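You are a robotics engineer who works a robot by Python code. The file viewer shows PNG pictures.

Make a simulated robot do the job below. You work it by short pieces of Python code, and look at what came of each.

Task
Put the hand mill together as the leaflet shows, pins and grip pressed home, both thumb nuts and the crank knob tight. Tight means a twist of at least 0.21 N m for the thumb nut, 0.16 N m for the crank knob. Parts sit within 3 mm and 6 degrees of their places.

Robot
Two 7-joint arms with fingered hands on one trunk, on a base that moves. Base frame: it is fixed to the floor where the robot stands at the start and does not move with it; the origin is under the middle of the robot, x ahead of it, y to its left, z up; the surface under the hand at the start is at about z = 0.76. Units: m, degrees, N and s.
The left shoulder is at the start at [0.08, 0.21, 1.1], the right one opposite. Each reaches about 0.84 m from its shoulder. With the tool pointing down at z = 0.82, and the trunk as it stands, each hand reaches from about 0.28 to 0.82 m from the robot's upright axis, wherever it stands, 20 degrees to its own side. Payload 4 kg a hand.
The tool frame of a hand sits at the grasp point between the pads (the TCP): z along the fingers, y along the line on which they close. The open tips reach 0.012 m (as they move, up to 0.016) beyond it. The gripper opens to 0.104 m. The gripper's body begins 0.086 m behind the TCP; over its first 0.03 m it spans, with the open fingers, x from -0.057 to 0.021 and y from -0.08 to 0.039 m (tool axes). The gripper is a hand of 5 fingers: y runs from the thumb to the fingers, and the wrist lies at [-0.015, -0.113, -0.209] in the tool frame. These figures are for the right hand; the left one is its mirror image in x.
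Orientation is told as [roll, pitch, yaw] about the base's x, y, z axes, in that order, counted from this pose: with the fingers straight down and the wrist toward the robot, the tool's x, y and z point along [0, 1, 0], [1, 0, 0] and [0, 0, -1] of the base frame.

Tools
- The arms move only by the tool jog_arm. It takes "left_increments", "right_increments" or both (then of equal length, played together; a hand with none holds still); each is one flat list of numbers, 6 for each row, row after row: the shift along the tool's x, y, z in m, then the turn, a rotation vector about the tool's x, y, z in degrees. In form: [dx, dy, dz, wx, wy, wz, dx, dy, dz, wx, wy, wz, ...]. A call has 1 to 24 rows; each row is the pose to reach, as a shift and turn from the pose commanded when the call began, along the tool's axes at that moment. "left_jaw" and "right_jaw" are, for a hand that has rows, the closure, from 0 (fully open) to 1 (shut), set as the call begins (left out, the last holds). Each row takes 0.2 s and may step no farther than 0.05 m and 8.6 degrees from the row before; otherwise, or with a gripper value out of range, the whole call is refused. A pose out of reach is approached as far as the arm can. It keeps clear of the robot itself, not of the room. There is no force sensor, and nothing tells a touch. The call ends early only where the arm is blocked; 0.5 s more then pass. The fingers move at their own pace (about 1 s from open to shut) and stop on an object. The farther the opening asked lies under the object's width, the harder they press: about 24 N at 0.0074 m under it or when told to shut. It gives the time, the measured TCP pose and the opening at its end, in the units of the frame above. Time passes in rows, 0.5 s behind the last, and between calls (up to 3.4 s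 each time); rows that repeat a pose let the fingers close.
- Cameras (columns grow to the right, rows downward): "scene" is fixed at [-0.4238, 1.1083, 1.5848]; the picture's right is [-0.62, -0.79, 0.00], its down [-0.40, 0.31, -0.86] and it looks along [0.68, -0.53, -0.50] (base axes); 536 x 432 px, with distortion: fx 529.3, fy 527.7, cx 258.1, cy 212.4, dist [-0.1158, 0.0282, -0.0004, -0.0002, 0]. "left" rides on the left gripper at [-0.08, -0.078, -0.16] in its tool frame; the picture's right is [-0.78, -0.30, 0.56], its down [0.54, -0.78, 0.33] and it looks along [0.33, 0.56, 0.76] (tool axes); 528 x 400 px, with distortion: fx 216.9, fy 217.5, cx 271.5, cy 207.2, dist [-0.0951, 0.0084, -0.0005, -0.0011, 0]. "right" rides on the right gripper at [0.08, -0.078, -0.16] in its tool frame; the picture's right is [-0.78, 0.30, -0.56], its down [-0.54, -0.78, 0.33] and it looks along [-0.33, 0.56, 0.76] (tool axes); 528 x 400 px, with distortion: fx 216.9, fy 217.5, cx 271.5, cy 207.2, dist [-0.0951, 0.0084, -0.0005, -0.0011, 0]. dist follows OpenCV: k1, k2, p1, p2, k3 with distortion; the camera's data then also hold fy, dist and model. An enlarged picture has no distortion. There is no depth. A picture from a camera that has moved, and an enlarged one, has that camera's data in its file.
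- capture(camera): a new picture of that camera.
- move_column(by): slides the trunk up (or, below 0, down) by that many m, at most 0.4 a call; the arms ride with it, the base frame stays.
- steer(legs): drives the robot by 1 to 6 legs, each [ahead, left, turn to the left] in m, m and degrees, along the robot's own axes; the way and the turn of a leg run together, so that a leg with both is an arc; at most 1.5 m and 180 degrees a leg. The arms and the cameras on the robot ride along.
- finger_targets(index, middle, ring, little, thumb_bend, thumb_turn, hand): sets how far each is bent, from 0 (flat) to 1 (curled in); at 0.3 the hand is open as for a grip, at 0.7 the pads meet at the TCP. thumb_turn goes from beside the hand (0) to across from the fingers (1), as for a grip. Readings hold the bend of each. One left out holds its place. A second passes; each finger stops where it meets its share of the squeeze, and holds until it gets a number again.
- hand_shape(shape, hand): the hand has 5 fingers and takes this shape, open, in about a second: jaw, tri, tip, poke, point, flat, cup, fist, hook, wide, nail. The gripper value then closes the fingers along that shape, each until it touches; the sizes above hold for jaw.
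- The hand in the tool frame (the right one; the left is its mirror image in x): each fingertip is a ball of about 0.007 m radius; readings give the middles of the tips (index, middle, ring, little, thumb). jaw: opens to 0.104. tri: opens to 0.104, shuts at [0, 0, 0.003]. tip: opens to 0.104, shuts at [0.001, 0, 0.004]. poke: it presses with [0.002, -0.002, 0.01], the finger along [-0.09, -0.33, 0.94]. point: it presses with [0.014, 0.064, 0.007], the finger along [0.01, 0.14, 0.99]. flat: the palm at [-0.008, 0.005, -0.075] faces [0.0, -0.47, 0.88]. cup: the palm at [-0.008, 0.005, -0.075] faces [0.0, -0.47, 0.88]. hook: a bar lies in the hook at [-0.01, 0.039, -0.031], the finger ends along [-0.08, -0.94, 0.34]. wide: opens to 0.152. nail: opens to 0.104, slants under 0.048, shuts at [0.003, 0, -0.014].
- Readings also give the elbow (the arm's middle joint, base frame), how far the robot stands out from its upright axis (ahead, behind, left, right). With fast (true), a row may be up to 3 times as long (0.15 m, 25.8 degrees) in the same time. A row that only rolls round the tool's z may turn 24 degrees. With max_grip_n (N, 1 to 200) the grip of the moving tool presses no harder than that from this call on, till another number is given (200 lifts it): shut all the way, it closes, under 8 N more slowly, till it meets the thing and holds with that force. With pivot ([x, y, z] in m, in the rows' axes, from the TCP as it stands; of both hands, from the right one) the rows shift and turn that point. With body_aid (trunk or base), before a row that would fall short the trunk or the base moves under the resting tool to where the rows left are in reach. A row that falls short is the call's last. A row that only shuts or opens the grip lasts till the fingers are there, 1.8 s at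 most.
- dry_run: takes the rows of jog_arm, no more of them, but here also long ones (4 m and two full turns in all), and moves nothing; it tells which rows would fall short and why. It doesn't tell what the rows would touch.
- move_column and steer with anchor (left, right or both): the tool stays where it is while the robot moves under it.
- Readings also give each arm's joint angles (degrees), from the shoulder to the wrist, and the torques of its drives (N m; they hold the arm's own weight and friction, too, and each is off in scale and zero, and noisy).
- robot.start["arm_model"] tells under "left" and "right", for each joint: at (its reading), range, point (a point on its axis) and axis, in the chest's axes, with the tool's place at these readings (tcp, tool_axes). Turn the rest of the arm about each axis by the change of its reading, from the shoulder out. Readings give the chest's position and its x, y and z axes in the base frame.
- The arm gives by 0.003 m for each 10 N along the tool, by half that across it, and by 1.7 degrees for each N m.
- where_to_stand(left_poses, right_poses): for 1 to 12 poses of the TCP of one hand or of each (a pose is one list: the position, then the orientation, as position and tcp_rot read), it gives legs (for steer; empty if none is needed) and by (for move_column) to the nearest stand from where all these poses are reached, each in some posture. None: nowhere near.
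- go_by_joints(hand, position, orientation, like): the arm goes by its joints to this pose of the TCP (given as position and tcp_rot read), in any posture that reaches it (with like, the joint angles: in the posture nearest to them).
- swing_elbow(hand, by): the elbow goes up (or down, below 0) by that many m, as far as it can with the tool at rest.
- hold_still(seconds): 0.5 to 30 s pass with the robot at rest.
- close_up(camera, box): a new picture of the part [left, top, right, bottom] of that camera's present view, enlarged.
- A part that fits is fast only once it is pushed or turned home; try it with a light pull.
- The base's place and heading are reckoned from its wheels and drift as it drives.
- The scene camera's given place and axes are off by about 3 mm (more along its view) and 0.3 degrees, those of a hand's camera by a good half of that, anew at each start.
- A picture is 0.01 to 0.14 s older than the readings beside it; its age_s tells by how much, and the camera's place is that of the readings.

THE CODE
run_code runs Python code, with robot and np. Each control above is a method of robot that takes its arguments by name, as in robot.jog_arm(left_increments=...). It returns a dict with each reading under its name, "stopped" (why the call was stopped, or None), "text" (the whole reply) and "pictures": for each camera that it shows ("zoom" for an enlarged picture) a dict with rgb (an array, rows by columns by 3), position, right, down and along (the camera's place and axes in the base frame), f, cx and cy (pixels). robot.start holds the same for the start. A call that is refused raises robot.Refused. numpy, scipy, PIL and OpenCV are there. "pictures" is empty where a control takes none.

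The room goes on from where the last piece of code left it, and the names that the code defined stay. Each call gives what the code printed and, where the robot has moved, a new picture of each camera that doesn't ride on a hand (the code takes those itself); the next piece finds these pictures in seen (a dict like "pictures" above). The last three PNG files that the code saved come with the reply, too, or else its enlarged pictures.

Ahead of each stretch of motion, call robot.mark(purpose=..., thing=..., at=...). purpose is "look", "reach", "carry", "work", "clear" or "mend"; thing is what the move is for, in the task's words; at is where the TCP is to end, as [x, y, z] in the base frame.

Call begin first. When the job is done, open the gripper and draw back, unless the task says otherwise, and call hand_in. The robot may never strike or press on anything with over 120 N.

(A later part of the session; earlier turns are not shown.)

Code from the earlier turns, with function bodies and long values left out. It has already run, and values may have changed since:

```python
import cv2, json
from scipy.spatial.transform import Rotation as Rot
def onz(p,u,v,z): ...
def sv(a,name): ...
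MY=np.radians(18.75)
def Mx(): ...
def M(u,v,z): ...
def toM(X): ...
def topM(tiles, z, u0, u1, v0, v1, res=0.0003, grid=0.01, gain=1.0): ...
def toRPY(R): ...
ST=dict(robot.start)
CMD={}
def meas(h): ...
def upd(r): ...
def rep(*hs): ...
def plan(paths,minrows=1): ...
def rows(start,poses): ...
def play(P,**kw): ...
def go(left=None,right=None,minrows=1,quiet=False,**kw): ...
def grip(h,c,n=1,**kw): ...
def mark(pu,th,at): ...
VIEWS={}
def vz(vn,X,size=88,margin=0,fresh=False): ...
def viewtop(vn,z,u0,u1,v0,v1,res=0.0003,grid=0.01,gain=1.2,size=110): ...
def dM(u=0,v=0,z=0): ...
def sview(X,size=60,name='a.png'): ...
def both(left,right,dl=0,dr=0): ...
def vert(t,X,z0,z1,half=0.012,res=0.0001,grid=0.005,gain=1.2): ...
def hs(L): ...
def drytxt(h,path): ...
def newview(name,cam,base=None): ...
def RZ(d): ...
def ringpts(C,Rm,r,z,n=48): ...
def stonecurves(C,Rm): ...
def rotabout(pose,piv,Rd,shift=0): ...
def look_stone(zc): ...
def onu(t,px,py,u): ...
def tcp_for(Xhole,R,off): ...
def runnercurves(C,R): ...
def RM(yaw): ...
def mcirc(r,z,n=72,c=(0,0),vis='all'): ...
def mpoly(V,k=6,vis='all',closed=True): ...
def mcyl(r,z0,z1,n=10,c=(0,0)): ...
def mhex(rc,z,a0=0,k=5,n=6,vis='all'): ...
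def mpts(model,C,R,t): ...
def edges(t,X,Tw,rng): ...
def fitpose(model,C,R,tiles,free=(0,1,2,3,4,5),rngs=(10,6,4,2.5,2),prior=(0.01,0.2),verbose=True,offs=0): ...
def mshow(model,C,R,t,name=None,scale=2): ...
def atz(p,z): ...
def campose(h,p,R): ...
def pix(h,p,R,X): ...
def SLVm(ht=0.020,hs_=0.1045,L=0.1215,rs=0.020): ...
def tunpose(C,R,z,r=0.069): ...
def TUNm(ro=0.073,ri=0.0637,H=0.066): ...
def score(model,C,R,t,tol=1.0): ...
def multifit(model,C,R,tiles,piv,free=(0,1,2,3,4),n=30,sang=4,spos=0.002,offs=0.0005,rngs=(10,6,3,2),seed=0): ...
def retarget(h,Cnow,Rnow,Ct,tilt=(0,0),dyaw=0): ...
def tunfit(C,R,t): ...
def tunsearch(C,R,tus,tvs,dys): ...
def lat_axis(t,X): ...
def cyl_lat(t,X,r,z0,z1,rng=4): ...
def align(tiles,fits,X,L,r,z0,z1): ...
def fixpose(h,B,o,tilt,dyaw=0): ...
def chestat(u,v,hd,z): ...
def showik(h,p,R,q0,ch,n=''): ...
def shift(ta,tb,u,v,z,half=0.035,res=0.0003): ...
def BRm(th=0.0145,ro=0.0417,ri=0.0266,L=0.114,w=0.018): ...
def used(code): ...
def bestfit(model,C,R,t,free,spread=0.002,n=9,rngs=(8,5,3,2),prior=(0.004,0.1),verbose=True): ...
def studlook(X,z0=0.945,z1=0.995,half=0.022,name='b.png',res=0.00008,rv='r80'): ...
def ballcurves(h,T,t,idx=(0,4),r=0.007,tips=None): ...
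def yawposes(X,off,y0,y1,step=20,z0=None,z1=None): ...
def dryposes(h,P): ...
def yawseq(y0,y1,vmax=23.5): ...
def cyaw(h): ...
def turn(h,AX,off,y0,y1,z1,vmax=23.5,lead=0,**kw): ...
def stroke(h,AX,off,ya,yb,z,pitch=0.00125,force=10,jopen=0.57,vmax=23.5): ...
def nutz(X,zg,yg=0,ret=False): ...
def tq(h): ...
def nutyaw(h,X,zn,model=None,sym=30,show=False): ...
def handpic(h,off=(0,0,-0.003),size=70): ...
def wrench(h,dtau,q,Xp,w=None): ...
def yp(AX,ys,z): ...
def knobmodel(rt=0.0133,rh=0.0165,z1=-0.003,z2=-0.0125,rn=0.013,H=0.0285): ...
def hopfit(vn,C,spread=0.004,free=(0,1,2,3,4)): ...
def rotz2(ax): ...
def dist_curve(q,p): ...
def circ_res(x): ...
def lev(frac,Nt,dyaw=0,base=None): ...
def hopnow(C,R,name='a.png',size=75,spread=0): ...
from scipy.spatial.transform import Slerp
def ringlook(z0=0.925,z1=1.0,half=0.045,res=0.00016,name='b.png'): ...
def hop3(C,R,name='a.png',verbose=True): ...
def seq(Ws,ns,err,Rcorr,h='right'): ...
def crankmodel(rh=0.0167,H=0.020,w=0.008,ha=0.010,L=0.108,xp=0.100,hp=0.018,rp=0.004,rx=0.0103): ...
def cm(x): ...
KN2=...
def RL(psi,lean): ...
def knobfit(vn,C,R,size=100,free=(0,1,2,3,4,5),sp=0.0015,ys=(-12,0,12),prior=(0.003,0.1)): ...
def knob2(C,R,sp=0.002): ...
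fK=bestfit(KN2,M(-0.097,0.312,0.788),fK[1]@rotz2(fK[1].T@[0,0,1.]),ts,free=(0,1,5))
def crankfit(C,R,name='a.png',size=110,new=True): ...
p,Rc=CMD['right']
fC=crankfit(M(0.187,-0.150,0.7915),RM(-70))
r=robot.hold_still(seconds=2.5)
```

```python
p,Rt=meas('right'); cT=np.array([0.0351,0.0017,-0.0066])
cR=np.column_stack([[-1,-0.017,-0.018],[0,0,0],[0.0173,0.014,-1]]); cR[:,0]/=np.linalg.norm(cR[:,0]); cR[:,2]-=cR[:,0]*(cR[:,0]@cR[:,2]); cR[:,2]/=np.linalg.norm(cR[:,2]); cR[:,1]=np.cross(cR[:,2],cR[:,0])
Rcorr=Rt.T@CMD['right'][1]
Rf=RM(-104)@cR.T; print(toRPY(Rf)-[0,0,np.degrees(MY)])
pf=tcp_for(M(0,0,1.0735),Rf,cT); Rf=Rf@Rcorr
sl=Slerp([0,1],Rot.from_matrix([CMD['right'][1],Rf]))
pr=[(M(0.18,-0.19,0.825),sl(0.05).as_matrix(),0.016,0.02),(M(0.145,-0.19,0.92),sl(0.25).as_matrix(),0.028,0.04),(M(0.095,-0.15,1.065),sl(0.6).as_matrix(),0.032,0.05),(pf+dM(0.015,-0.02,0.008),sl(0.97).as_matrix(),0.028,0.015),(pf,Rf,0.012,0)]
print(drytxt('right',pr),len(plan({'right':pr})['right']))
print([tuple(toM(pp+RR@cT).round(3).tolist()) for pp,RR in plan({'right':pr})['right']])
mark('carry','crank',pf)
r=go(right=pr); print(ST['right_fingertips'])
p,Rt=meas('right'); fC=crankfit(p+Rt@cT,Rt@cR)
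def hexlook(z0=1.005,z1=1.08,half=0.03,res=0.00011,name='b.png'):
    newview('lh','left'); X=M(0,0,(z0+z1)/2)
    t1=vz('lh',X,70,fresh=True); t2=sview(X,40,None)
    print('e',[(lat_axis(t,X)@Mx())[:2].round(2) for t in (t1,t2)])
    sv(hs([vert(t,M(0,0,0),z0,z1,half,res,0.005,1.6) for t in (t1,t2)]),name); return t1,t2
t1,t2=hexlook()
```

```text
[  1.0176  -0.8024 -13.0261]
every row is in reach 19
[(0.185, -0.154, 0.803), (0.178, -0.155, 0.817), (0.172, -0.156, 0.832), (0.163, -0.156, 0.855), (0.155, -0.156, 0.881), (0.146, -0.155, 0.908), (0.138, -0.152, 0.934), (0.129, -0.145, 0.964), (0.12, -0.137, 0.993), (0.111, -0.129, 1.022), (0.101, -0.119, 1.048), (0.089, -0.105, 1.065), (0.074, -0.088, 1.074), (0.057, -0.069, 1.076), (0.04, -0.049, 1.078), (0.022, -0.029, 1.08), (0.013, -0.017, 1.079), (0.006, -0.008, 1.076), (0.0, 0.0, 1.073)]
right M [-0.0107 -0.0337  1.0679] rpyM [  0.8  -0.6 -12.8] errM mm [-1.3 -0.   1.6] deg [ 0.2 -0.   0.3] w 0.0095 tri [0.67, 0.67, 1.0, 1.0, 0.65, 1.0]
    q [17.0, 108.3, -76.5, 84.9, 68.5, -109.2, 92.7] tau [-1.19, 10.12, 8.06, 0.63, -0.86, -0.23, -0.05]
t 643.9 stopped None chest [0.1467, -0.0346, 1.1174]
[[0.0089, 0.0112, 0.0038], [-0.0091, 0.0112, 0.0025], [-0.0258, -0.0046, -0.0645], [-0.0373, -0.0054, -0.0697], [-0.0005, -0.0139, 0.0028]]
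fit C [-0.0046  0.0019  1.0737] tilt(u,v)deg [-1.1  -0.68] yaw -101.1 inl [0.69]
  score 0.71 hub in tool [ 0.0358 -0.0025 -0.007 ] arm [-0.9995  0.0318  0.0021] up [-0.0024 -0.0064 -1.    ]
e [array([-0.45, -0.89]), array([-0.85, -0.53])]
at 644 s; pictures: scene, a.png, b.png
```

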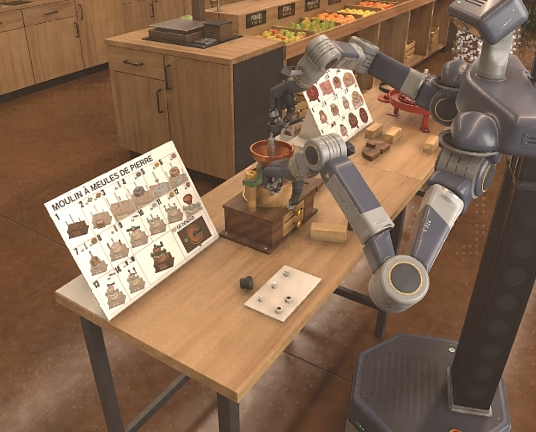

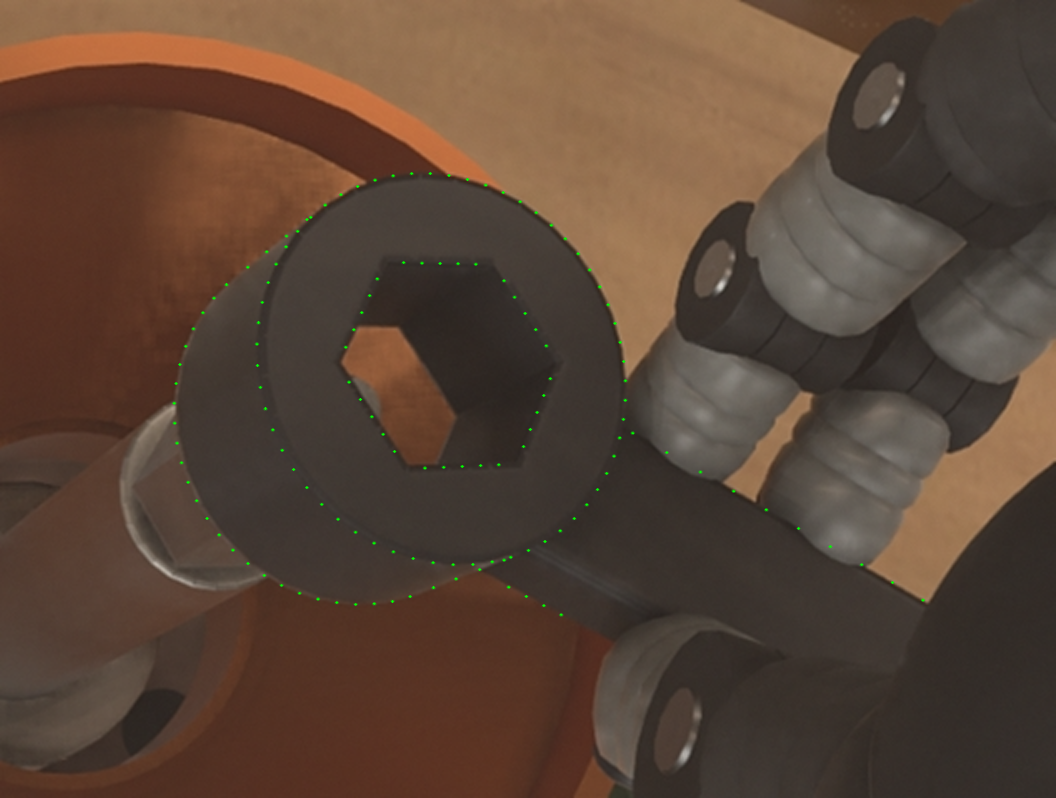

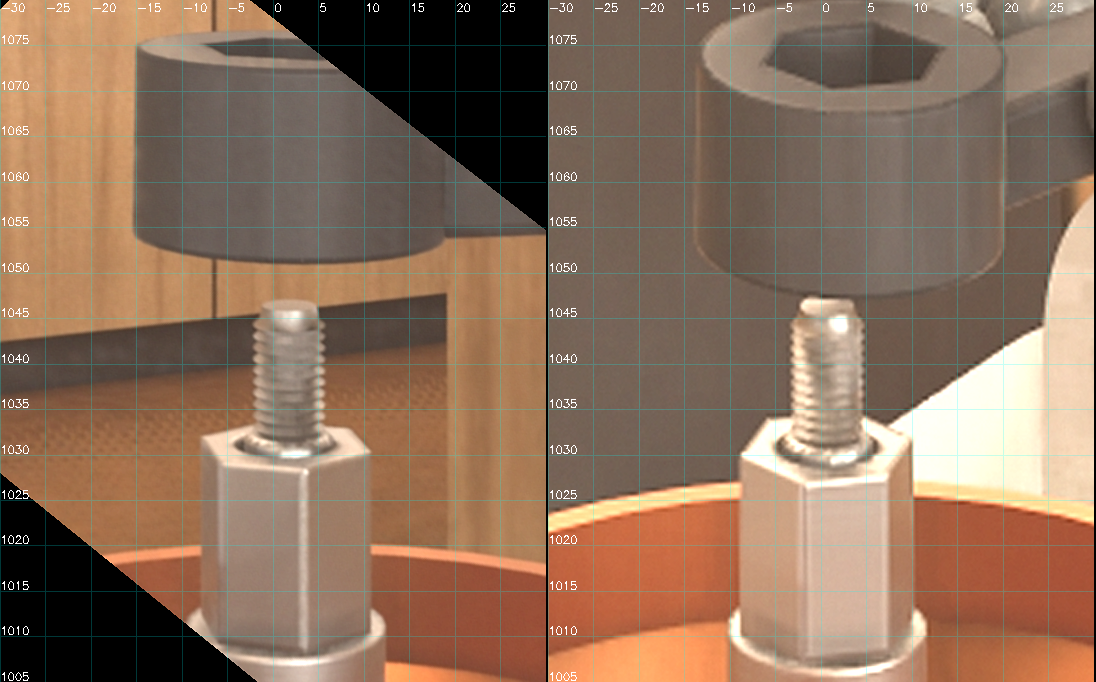

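```python
import inspect
print(CMD['right'][0], meas('right')[0])
```

```text
[0.608  0.2293 1.0663] [0.6068 0.2289 1.0679]
at 644 s; pictures: none, as the robot has not moved
```

```python
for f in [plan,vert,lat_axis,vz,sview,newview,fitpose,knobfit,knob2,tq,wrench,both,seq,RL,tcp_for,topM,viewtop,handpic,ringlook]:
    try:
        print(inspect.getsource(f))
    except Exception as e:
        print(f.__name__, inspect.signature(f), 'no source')
rep()
t1,t2=hexlook()
```

```text
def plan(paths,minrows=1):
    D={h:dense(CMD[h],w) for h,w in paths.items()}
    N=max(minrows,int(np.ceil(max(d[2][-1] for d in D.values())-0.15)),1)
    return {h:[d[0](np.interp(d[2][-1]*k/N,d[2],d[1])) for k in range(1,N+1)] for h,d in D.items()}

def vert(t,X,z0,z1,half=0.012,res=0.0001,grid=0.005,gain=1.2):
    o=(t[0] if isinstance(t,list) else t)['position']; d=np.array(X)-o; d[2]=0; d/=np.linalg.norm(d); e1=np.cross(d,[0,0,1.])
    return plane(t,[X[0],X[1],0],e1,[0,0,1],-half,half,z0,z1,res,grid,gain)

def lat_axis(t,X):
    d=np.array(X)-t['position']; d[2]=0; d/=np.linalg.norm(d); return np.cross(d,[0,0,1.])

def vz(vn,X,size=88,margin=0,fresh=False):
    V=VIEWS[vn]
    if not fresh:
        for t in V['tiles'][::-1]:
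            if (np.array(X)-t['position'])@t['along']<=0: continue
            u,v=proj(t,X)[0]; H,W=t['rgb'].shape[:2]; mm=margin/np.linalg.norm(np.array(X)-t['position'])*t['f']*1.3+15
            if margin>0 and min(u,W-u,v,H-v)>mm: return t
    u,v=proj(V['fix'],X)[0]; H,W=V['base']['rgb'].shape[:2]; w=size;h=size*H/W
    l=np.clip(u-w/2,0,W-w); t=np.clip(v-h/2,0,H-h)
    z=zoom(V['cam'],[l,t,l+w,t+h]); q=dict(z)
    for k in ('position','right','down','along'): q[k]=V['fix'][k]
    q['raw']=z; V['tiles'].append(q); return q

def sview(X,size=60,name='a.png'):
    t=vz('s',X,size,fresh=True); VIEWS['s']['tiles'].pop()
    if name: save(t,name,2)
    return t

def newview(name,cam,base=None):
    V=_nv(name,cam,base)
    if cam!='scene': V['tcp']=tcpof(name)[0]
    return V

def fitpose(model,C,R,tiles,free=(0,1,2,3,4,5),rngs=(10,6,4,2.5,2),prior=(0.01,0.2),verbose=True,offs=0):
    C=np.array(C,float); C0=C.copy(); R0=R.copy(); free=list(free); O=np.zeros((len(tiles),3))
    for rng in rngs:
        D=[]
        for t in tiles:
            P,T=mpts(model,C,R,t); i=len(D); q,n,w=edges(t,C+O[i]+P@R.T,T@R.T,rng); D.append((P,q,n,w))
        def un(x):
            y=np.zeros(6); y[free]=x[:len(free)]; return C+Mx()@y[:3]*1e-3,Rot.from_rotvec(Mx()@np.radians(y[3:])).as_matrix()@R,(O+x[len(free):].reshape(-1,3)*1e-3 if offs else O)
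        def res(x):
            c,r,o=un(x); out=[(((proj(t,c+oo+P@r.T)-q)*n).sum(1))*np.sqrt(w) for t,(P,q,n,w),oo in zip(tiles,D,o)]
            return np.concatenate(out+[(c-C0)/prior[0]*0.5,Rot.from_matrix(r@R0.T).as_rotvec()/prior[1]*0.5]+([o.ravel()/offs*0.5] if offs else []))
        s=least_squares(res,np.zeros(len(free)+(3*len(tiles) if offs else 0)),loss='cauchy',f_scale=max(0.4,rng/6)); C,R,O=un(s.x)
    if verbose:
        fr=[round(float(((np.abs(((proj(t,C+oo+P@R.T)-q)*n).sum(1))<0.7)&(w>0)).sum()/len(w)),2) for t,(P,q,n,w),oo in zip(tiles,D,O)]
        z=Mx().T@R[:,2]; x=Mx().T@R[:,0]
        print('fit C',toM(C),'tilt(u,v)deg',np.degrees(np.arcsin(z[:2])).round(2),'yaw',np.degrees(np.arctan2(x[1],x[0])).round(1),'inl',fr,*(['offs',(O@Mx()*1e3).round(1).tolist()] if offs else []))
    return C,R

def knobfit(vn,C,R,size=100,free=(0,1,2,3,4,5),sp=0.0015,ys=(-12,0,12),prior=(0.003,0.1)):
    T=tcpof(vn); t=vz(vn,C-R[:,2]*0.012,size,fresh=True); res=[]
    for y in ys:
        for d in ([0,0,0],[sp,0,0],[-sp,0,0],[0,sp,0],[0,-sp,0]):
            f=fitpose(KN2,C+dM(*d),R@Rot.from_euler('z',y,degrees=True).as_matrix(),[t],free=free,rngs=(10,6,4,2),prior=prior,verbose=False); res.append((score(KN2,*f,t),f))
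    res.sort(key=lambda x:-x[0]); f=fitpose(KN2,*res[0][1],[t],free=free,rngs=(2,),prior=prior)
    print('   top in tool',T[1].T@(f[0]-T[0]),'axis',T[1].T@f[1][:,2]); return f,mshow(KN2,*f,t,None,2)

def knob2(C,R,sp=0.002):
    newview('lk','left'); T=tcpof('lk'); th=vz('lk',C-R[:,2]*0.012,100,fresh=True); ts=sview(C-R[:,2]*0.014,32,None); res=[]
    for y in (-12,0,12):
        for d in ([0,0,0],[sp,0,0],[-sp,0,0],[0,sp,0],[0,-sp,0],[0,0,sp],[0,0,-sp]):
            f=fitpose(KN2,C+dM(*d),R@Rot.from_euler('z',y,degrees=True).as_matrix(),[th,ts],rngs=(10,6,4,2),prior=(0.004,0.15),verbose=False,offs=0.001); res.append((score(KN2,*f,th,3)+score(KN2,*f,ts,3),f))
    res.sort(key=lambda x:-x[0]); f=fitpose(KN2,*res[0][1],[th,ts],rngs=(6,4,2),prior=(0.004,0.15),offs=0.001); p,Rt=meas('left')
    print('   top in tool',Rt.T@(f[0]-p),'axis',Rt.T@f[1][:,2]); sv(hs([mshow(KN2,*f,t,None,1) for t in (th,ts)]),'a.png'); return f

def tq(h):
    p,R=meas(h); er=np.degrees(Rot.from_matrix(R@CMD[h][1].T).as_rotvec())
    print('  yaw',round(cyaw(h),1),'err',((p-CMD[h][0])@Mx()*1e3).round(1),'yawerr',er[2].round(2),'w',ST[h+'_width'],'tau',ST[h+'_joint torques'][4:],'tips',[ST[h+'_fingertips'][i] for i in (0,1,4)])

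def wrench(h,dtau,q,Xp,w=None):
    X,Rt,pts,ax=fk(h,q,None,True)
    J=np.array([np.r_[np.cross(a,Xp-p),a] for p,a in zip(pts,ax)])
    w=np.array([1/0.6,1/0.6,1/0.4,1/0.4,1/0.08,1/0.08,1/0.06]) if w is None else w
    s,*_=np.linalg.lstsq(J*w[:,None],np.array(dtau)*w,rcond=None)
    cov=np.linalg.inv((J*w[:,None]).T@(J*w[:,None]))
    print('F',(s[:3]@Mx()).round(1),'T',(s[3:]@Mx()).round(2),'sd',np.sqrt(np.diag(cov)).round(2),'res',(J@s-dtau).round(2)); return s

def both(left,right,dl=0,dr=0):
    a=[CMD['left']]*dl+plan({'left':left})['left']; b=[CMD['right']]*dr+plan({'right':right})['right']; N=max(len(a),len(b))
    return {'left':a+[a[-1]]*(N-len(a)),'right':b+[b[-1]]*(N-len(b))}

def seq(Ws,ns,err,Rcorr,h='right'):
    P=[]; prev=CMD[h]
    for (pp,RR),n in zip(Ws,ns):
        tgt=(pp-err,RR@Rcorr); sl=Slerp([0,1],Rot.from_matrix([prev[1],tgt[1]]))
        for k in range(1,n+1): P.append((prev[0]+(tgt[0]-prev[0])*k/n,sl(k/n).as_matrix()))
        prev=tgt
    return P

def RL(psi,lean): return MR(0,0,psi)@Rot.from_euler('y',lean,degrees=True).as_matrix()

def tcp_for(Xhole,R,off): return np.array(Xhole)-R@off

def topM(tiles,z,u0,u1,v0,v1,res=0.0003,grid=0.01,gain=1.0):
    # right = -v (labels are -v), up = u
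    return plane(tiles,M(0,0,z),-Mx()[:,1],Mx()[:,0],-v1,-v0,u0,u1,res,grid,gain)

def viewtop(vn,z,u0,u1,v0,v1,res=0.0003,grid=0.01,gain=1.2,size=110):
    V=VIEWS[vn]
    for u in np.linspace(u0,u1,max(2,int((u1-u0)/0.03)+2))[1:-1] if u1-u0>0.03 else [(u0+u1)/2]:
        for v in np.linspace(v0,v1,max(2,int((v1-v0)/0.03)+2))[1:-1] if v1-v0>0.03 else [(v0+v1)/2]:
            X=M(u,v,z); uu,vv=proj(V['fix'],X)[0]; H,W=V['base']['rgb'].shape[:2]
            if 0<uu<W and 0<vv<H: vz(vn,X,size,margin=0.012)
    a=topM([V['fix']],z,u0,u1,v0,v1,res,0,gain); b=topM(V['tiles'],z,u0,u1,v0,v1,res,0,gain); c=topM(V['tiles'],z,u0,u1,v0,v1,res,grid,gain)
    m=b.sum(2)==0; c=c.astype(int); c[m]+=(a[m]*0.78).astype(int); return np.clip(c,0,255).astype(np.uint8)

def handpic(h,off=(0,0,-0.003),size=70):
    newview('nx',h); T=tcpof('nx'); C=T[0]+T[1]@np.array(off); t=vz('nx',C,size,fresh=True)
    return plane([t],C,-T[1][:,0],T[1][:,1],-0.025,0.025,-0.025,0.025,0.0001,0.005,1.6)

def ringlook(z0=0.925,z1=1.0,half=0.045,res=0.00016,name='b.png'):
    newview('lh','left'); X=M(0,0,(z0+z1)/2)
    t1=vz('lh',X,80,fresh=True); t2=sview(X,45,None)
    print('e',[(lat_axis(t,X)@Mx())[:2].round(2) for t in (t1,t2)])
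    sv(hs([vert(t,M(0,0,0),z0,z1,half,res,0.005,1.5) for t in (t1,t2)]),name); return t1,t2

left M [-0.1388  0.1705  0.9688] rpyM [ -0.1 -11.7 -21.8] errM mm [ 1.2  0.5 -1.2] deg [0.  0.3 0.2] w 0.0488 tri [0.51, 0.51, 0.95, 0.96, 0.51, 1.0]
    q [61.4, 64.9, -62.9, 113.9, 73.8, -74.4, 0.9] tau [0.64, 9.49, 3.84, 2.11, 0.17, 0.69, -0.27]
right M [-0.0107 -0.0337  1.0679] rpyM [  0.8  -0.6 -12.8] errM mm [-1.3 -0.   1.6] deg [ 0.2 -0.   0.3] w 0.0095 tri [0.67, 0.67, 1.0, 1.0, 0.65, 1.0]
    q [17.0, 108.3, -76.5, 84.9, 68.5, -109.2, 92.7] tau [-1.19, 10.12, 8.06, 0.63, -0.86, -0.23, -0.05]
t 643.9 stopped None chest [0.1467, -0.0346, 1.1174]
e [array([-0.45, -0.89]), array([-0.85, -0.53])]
at 644 s; pictures: b.png
```

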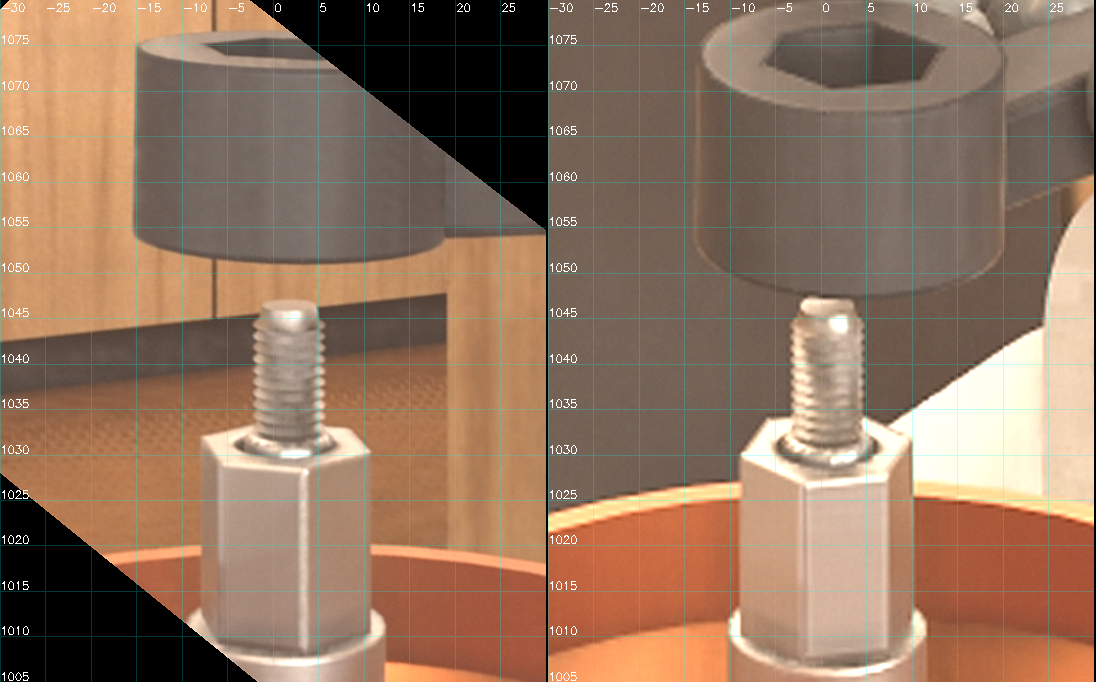

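```python
print(toM(fC[0]), (Mx().T@fC[1]).round(3))
t2=sview(M(0,0,1.05),30,None)
a=topM([t2],1.0737,-0.022,0.022,-0.022,0.022,0.00008,0.005,2.2); b=topM([t2],1.0305,-0.022,0.022,-0.022,0.022,0.00008,0.005,1.3)
sv(hs([a,b]),'a.png')
```

```text
[-0.0046  0.0019  1.0737] [[-0.192  0.981 -0.019]
 [-0.981 -0.192 -0.012]
 [-0.015  0.016  1.   ]]
at 644 s; pictures: a.png
```

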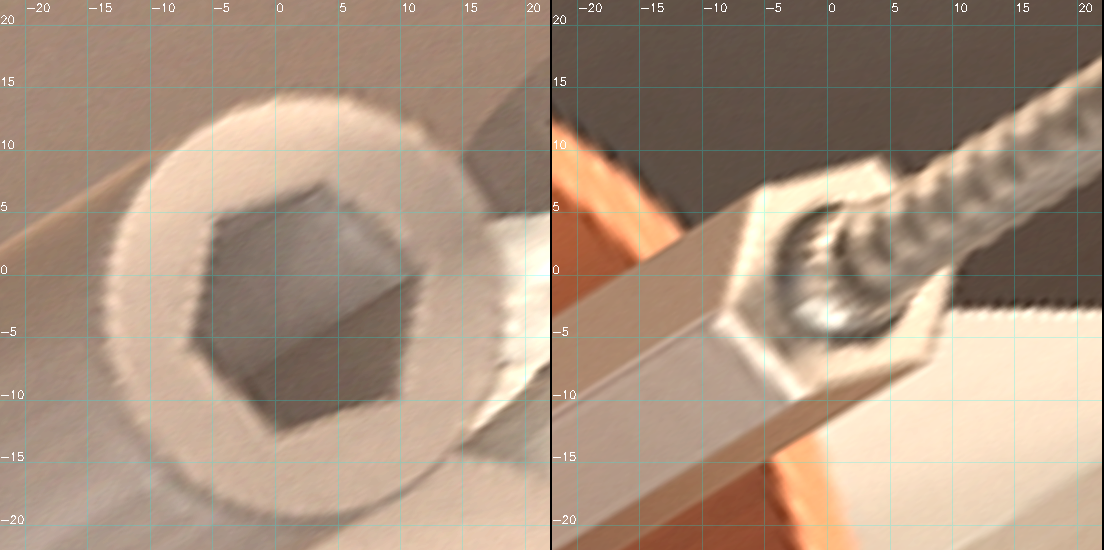

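```python
def tiltR(a,b,yaw=0):
    # rotation that moves the up axis by a deg toward +u, b deg toward +v, and yaws
    return Rot.from_euler('z',yaw,degrees=True).as_matrix()@Rot.from_rotvec(Mx()@np.radians([-b,a,0])).as_matrix()
hb=M(-0.004,0.0016,1.0537)
W1=rotabout(CMD['right'],hb,tiltR(1.0,0.6,-2.0),dM(0.0039,-0.0016,-0.007))
W2=(W1[0]+[0,0,-0.013],W1[1])
mark('carry','crank',W2[0])
play({'right':seq([W1,W2],[2,3],0,np.eye(3))}); rep('right')
t1,t2=hexlook(1.005,1.065,0.028,0.0001)
```

```text
right M [-0.0062 -0.0358  1.0471] rpyM [ -0.3   0.3 -15. ] errM mm [ 0.3 -0.8  0.4] deg [-0.1  0.1  0.1] w 0.0091 tri [0.67, 0.67, 1.0, 1.0, 0.66, 1.0]
    q [16.4, 106.6, -78.9, 84.3, 68.1, -108.9, 94.7] tau [-1.3, 11.1, 7.81, 0.64, -0.76, -0.19, -0.06]
t 645.3 stopped None chest [0.1468, -0.0345, 1.1174]
e [array([-0.45, -0.89]), array([-0.85, -0.53])]
at 645 s; pictures: scene, b.png
```

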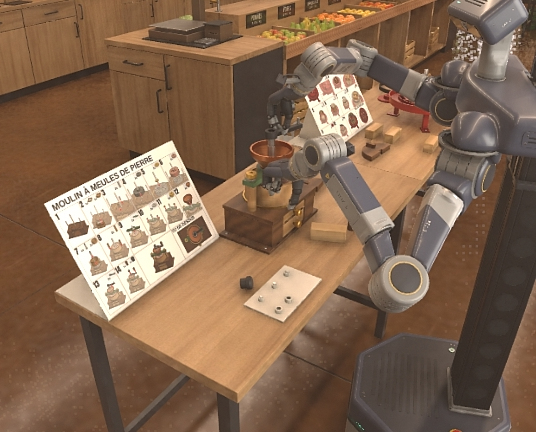

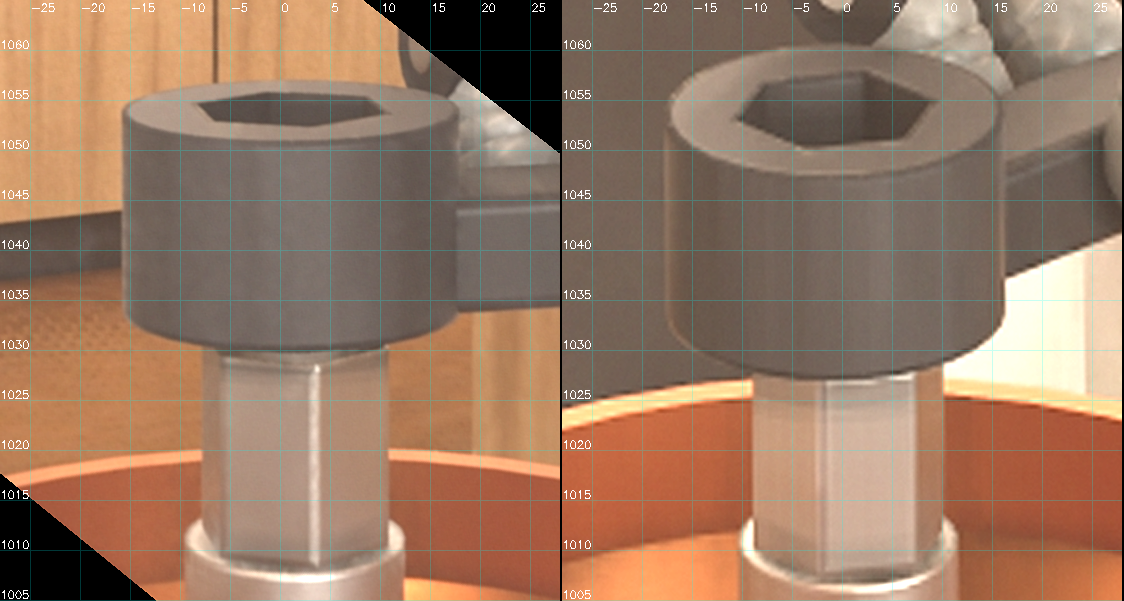

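```python
def edgex(t,z0,z1,xs,win=0.0012,res=0.00005):
    im=vert(t,M(0,0,0),z0,z1,0.025,res,0,1.0).astype(float); pr=im.mean(0); g=np.linalg.norm(np.gradient(cv2.GaussianBlur(pr[None],(0,0),2)[0],axis=0),axis=1); x=-0.025+(np.arange(len(g))+0.5)*res; o=[]
    for c in xs:
        k=np.abs(x-c)<win; w=np.clip(g[k]-0.5*g[k].max(),0,None); o.append((x[k]*w).sum()/w.sum())
    return np.array(o)*1e3
W1=(CMD['right'][0]+dM(-0.0019,0.0003,-0.0018),CMD['right'][1])
play({'right':seq([W1],[2],0,np.eye(3))}); rep('right')
t1,t2=hexlook(1.005,1.065,0.028,0.0001)
```

```text
right M [-0.0079 -0.0345  1.0446] rpyM [ -0.3   0.3 -15. ] errM mm [ 0.5  0.2 -0.3] deg [-0.1  0.1  0.1] w 0.0091 tri [0.67, 0.67, 1.0, 1.0, 0.66, 1.0]
    q [16.2, 106.4, -79.0, 84.6, 68.1, -109.1, 95.1] tau [-1.72, 10.73, 7.98, 0.56, -0.8, -0.34, -0.09]
t 646.1 stopped None chest [0.1467, -0.0346, 1.1174]
e [array([-0.45, -0.89]), array([-0.85, -0.53])]
at 646 s; pictures: scene, b.png
```

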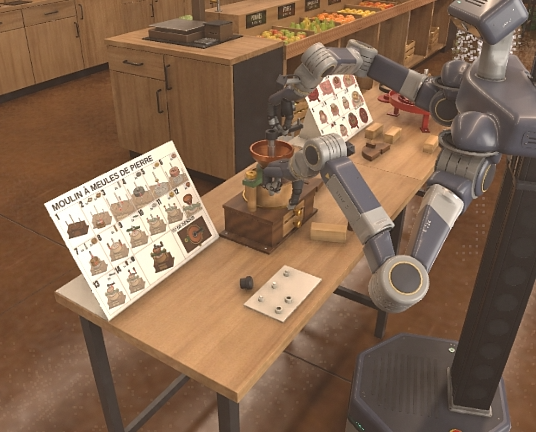

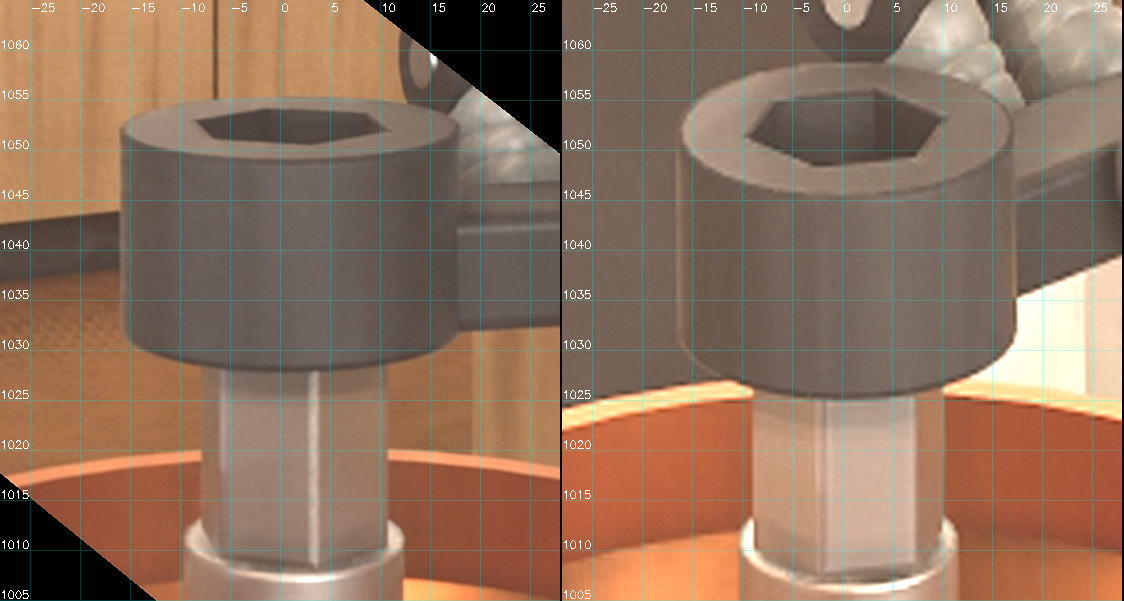

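```python
def huboff(t1,t2,zt):
    a=edgex(t1,zt-0.017,zt-0.010,[-0.016,0.0178],0.002); a2=edgex(t1,zt-0.007,zt-0.002,[-0.016,0.0178],0.002); b=edgex(t1,1.012,1.018,[-0.0079,0.0108])
    c=edgex(t2,zt-0.019,zt-0.0165,[-0.0166,0.0175],0.002); c2=edgex(t2,zt-0.006,zt-0.002,[-0.0166,0.0175],0.002); d=edgex(t2,1.013,1.02,[-0.009,0.010])
    print(a.round(2),a2.round(2),b.round(2),'|',c.round(2),c2.round(2),d.round(2))
    E=np.array([(lat_axis(t,M(0,0,1.04))@Mx())[:2] for t in (t1,t2)]); o=np.array([a.mean()-b.mean(),c.mean()-d.mean()]); print('lat',o.round(2),'du,dv',np.linalg.solve(E,o).round(2))
huboff(t1,t2,1.052)
```

```text
[-16.05  17.73] [-15.95  17.76] [-8.1  11.08] | [-16.4   17.51] [-16.5  17.1] [-8.96 10.2 ]
lat [-0.65 -0.07] du,dv [-0.55  1.01]
at 646 s; pictures: none, as the robot has not moved
```

```python
W1=(CMD['right'][0]+dM(0.0003,-0.0009,-0.0005),CMD['right'][1]); W2=(W1[0]+[0,0,-0.004],W1[1])
play({'right':seq([W1,W2],[1,3],0,np.eye(3))}); rep('right')
t1,t2=hexlook(1.005,1.065,0.028,0.0001); huboff(t1,t2,1.048)
```

```text
right M [-0.0075 -0.0352  1.0413] rpyM [ -0.3   0.3 -15. ] errM mm [0.6 0.3 0.9] deg [-0.1  0.1  0.1] w 0.0091 tri [0.67, 0.67, 1.0, 1.0, 0.66, 1.0]
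    q [16.3, 105.9, -79.2, 84.9, 67.8, -108.9, 95.4] tau [-2.22, 10.33, 7.68, 0.58, -0.9, -0.07, -0.04]
t 647.2 stopped None chest [0.1467, -0.0346, 1.1174]
e [array([-0.45, -0.89]), array([-0.85, -0.53])]
[-15.73  17.83] [-15.77  17.86] [-8.11 11.04] | [-16.46  17.56] [-16.48  17.06] [-8.96 10.24]
lat [-0.41 -0.09] du,dv [-0.26  0.6 ]
at 647 s; pictures: scene, b.png
```

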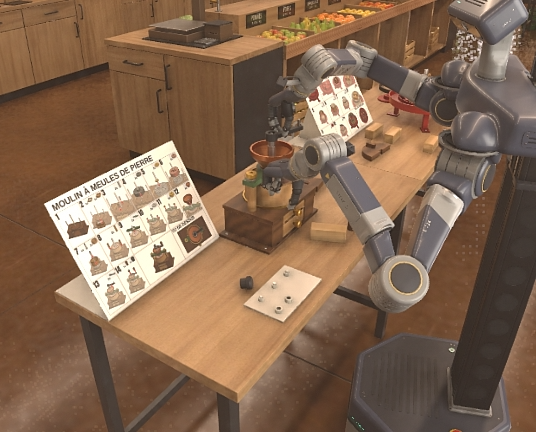

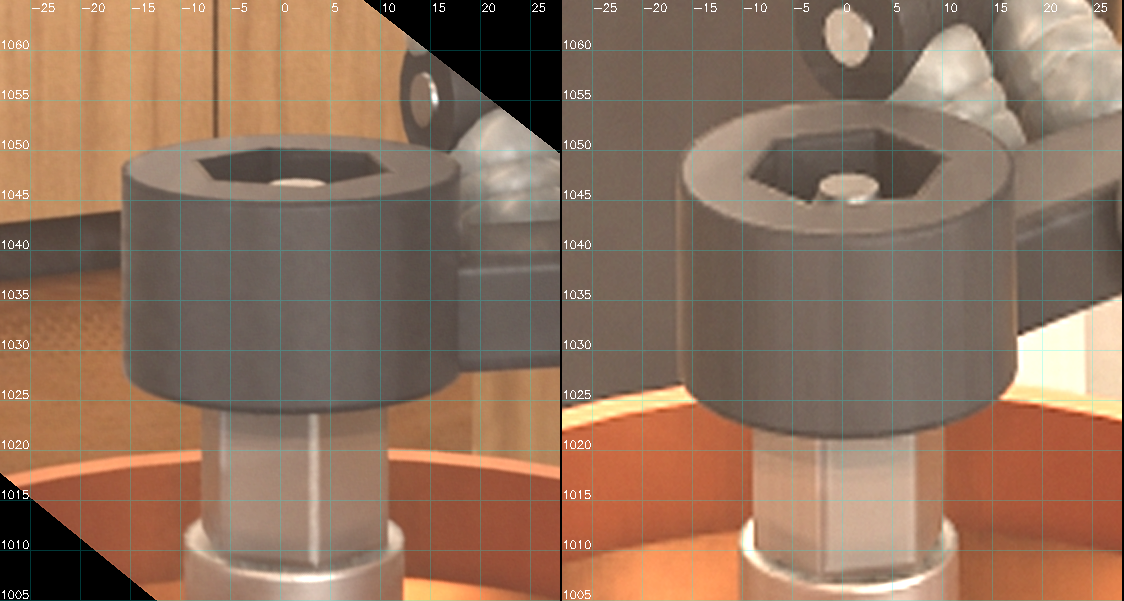

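```python
W2=(CMD['right'][0]+dM(0,-0.0002,-0.0175),CMD['right'][1]); mark('carry','crank',W2[0])
play({'right':seq([W2],[8],0,np.eye(3))}); rep('right')
t1,t2=hexlook(0.995,1.055,0.028,0.0001)
```

```text
right M [-0.0085 -0.0356  1.023 ] rpyM [ -0.2   0.3 -15. ] errM mm [-0.3  0.2  0.1] deg [0.  0.1 0.1] w 0.009 tri [0.67, 0.67, 1.0, 1.0, 0.66, 1.0]
    q [16.9, 106.5, -83.3, 86.3, 69.4, -105.3, 97.9] tau [-2.26, 9.72, 7.54, 0.7, -0.68, 0.19, -0.04]
t 649.1 stopped None chest [0.1466, -0.035, 1.1178]
e [array([-0.45, -0.89]), array([-0.85, -0.53])]
at 649 s; pictures: scene, b.png
```

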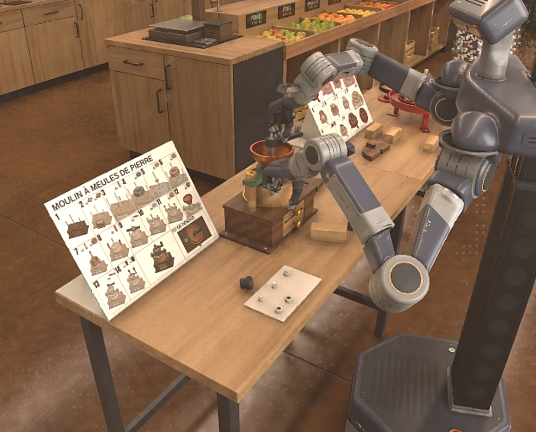

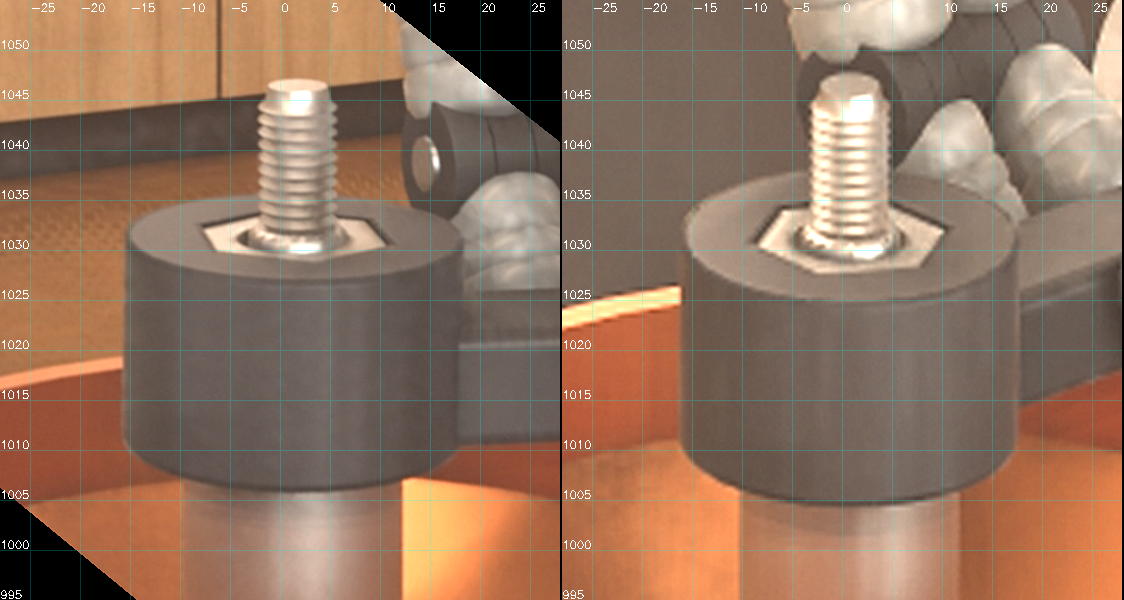

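```python
piv=M(0,0,1.03); p0=CMD['right']
P=[rotabout(p0,piv,Rot.from_euler('z',a,degrees=True).as_matrix(),np.array([0,0,0.0005])) for a in (2,5,8.5,12,14.5,15.5)]
print(robot.dry_run(right_increments=rows(CMD['right'],P))['text'][:600])
```

```text
every row is in reach
right fingertips at the last pose, as now bent (base frame): [[0.626, 0.242, 1.02], [0.632, 0.225, 1.021], [0.624, 0.205, 1.089], [0.627, 0.193, 1.094], [0.605, 0.226, 1.021]]
at 649 s; pictures: scene
```

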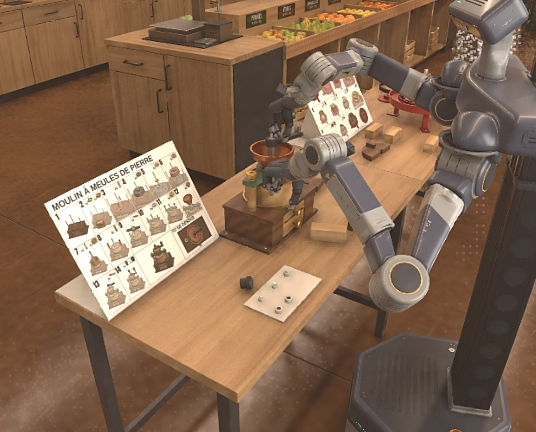

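```python
mark('work','crank',P[-1][0])
play({'right':P}); rep('right'); print(ST['right_fingertips'])
t1,t2=hexlook(0.995,1.055,0.028,0.0001)
t=sview(M(0,-0.04,1.02),70,None); sv(topM([t],1.021,-0.05,0.05,-0.13,0.03,0.0002,0.01,1.4),'a.png')
```

```text
right M [ 0.0011 -0.0369  1.0238] rpyM [0.  0.3 0.4] errM mm [-0.6 -0.2  0.4] deg [0.2 0.1 0. ] w 0.0096 tri [0.67, 0.68, 1.0, 1.0, 0.65, 1.0]
    q [23.4, 105.9, -80.9, 90.1, 69.2, -95.5, 83.0] tau [-0.84, 10.16, 8.39, -0.01, -0.88, -0.13, -0.13]
t 650.6 stopped None chest [0.147, -0.0351, 1.1148]
[[0.0084, 0.0106, 0.0038], [-0.0091, 0.0112, 0.0025], [-0.0258, -0.0046, -0.0645], [-0.0373, -0.0054, -0.0697], [0.0009, -0.0138, 0.0028]]
e [array([-0.45, -0.89]), array([-0.85, -0.53])]
at 651 s; pictures: scene, b.png, a.png
```

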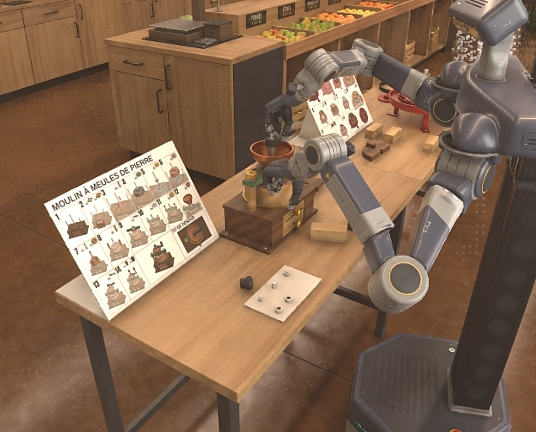

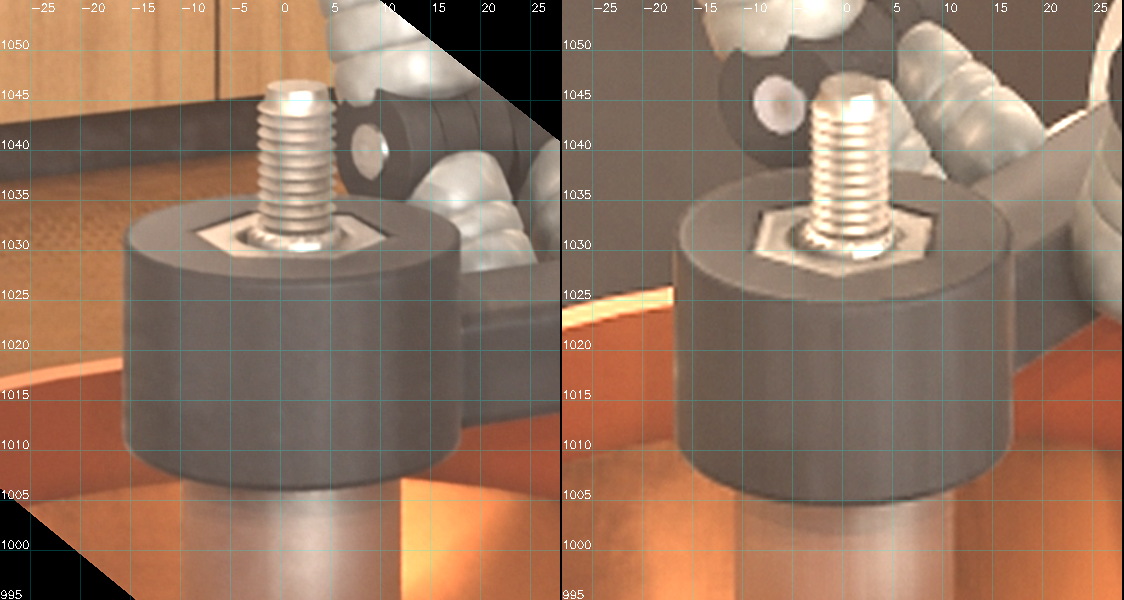

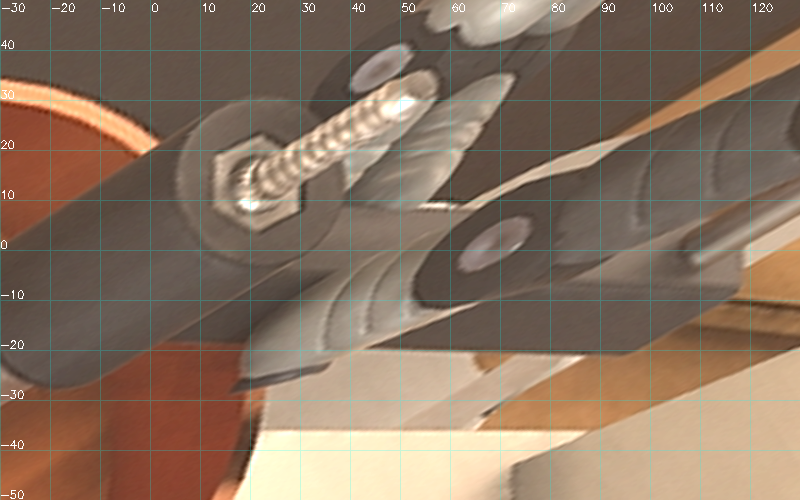

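```python
tk=sview(M(-0.115,0.285,0.775),36,None); tg=sview(M(-0.213,-0.104,0.79),50,None)
sv(hs([tk['rgb'],tg['rgb']]),'a.png')
print([ {k:(v if k=='cyl' else (v.shape if hasattr(v,'shape') else v)) for k,v in m.items()} for m in KN2])
for m in KN2:
    if 'P' in m: print(np.linalg.norm(m['P'][:,:2],axis=1).max().round(4), m['P'][:,2].min(), m['P'][:,2].max(), m['vis'])
```

```text
[{'P': (40, 3), 'T': (40, 3), 'N': (40, 3), 'vis': 'face'}, {'P': (40, 3), 'T': (40, 3), 'N': (40, 3), 'vis': 'near'}, {'P': (40, 3), 'T': (40, 3), 'N': (40, 3), 'vis': 'bottom'}, {'P': (36, 3), 'T': (36, 3), 'N': (36, 3), 'vis': 'bottom'}, {'cyl': (0.013, -0.027, -0.016, 6, (0, 0))}]
0.0129 0.0 0.0 face
0.016 -0.003 -0.003 near
0.016 -0.0125 -0.0125 bottom
0.013 -0.028 -0.028 bottom
at 651 s; pictures: a.png
```

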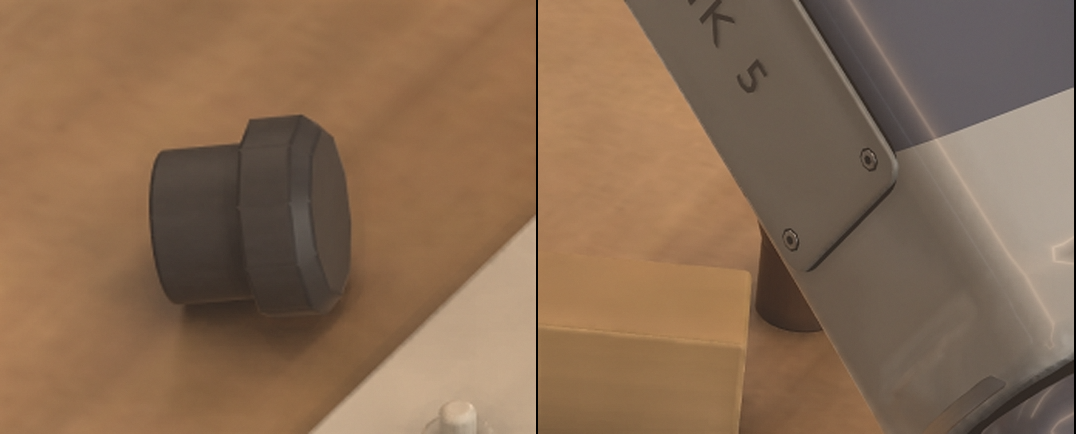

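```python
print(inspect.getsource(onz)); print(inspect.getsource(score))
def kR(az,el,spin):
    a=np.radians(az); e=np.radians(el); z=dM(np.cos(a)*np.cos(e),np.sin(a)*np.cos(e),np.sin(e)); y=np.cross([0,0,1.],z); y/=np.linalg.norm(y); x=np.cross(y,z)
    return np.c_[x,y,z]@Rot.from_euler('z',spin,degrees=True).as_matrix()
res=[]
for el in (0,5,10):
    zt=0.7595+0.0157*np.cos(np.radians(el))+0.0125*np.sin(np.radians(el))
    C=onz(tk,(330,215),zt)
    for az in (-150,-140,-130):
        for sp in (0,12,24):
            f=fitpose(KN2,C,kR(az,el,sp),[tk],free=(0,1,3,4,5),rngs=(14,10,6,4,2),prior=(0.01,0.3),verbose=False); res.append((score(KN2,*f,tk,3),el,f))
res.sort(key=lambda x:-x[0])
for s,el,f in res[:6]:
    z=Mx().T@f[1][:,2]; print(round(s,2),el,toM(f[0]),np.degrees(np.arctan2(z[1],z[0])).round(1),np.degrees(np.arcsin(z[2])).round(1))
fK=res[0][2]; mshow(KN2,*fK,tk,'a.png',2);
```

```text
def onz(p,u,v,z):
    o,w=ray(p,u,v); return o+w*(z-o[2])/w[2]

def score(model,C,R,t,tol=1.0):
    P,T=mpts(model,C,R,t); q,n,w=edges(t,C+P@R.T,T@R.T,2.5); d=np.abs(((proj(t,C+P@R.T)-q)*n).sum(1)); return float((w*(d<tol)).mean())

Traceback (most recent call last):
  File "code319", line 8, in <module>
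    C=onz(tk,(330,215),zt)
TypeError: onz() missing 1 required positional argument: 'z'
at 651 s; pictures: none, as the robot has not moved
```

```python
res=[]
for el in (0,5,10):
    zt=0.7595+0.0157*np.cos(np.radians(el))+0.0125*np.sin(np.radians(el))
    C=onz(tk,330,215,zt)
    for az in (-150,-140,-130):
        for sp in (0,12,24):
            f=fitpose(KN2,C,kR(az,el,sp),[tk],free=(0,1,3,4,5),rngs=(14,10,6,4,2),prior=(0.01,0.3),verbose=False); res.append((score(KN2,*f,tk,3),el,f))
res.sort(key=lambda x:-x[0])
for s,el,f in res[:6]:
    z=Mx().T@f[1][:,2]; print(round(s,2),el,toM(f[0]),np.degrees(np.arctan2(z[1],z[0])).round(1),np.degrees(np.arcsin(z[2])).round(1))
fK=res[0][2]; mshow(KN2,*fK,tk,'a.png',2);
```

```text
0.86 10 [-0.1249  0.2808  0.7771] -154.2 11.9
0.84 10 [-0.1248  0.2808  0.7771] -154.1 12.1
0.84 0 [-0.1235  0.2788  0.7752] -154.2 12.0
0.84 0 [-0.1235  0.2788  0.7752] -154.1 12.0
0.84 10 [-0.1248  0.2808  0.7771] -154.0 12.0
0.84 5 [-0.1242  0.2798  0.7762] -154.1 12.0
at 651 s; pictures: a.png
```

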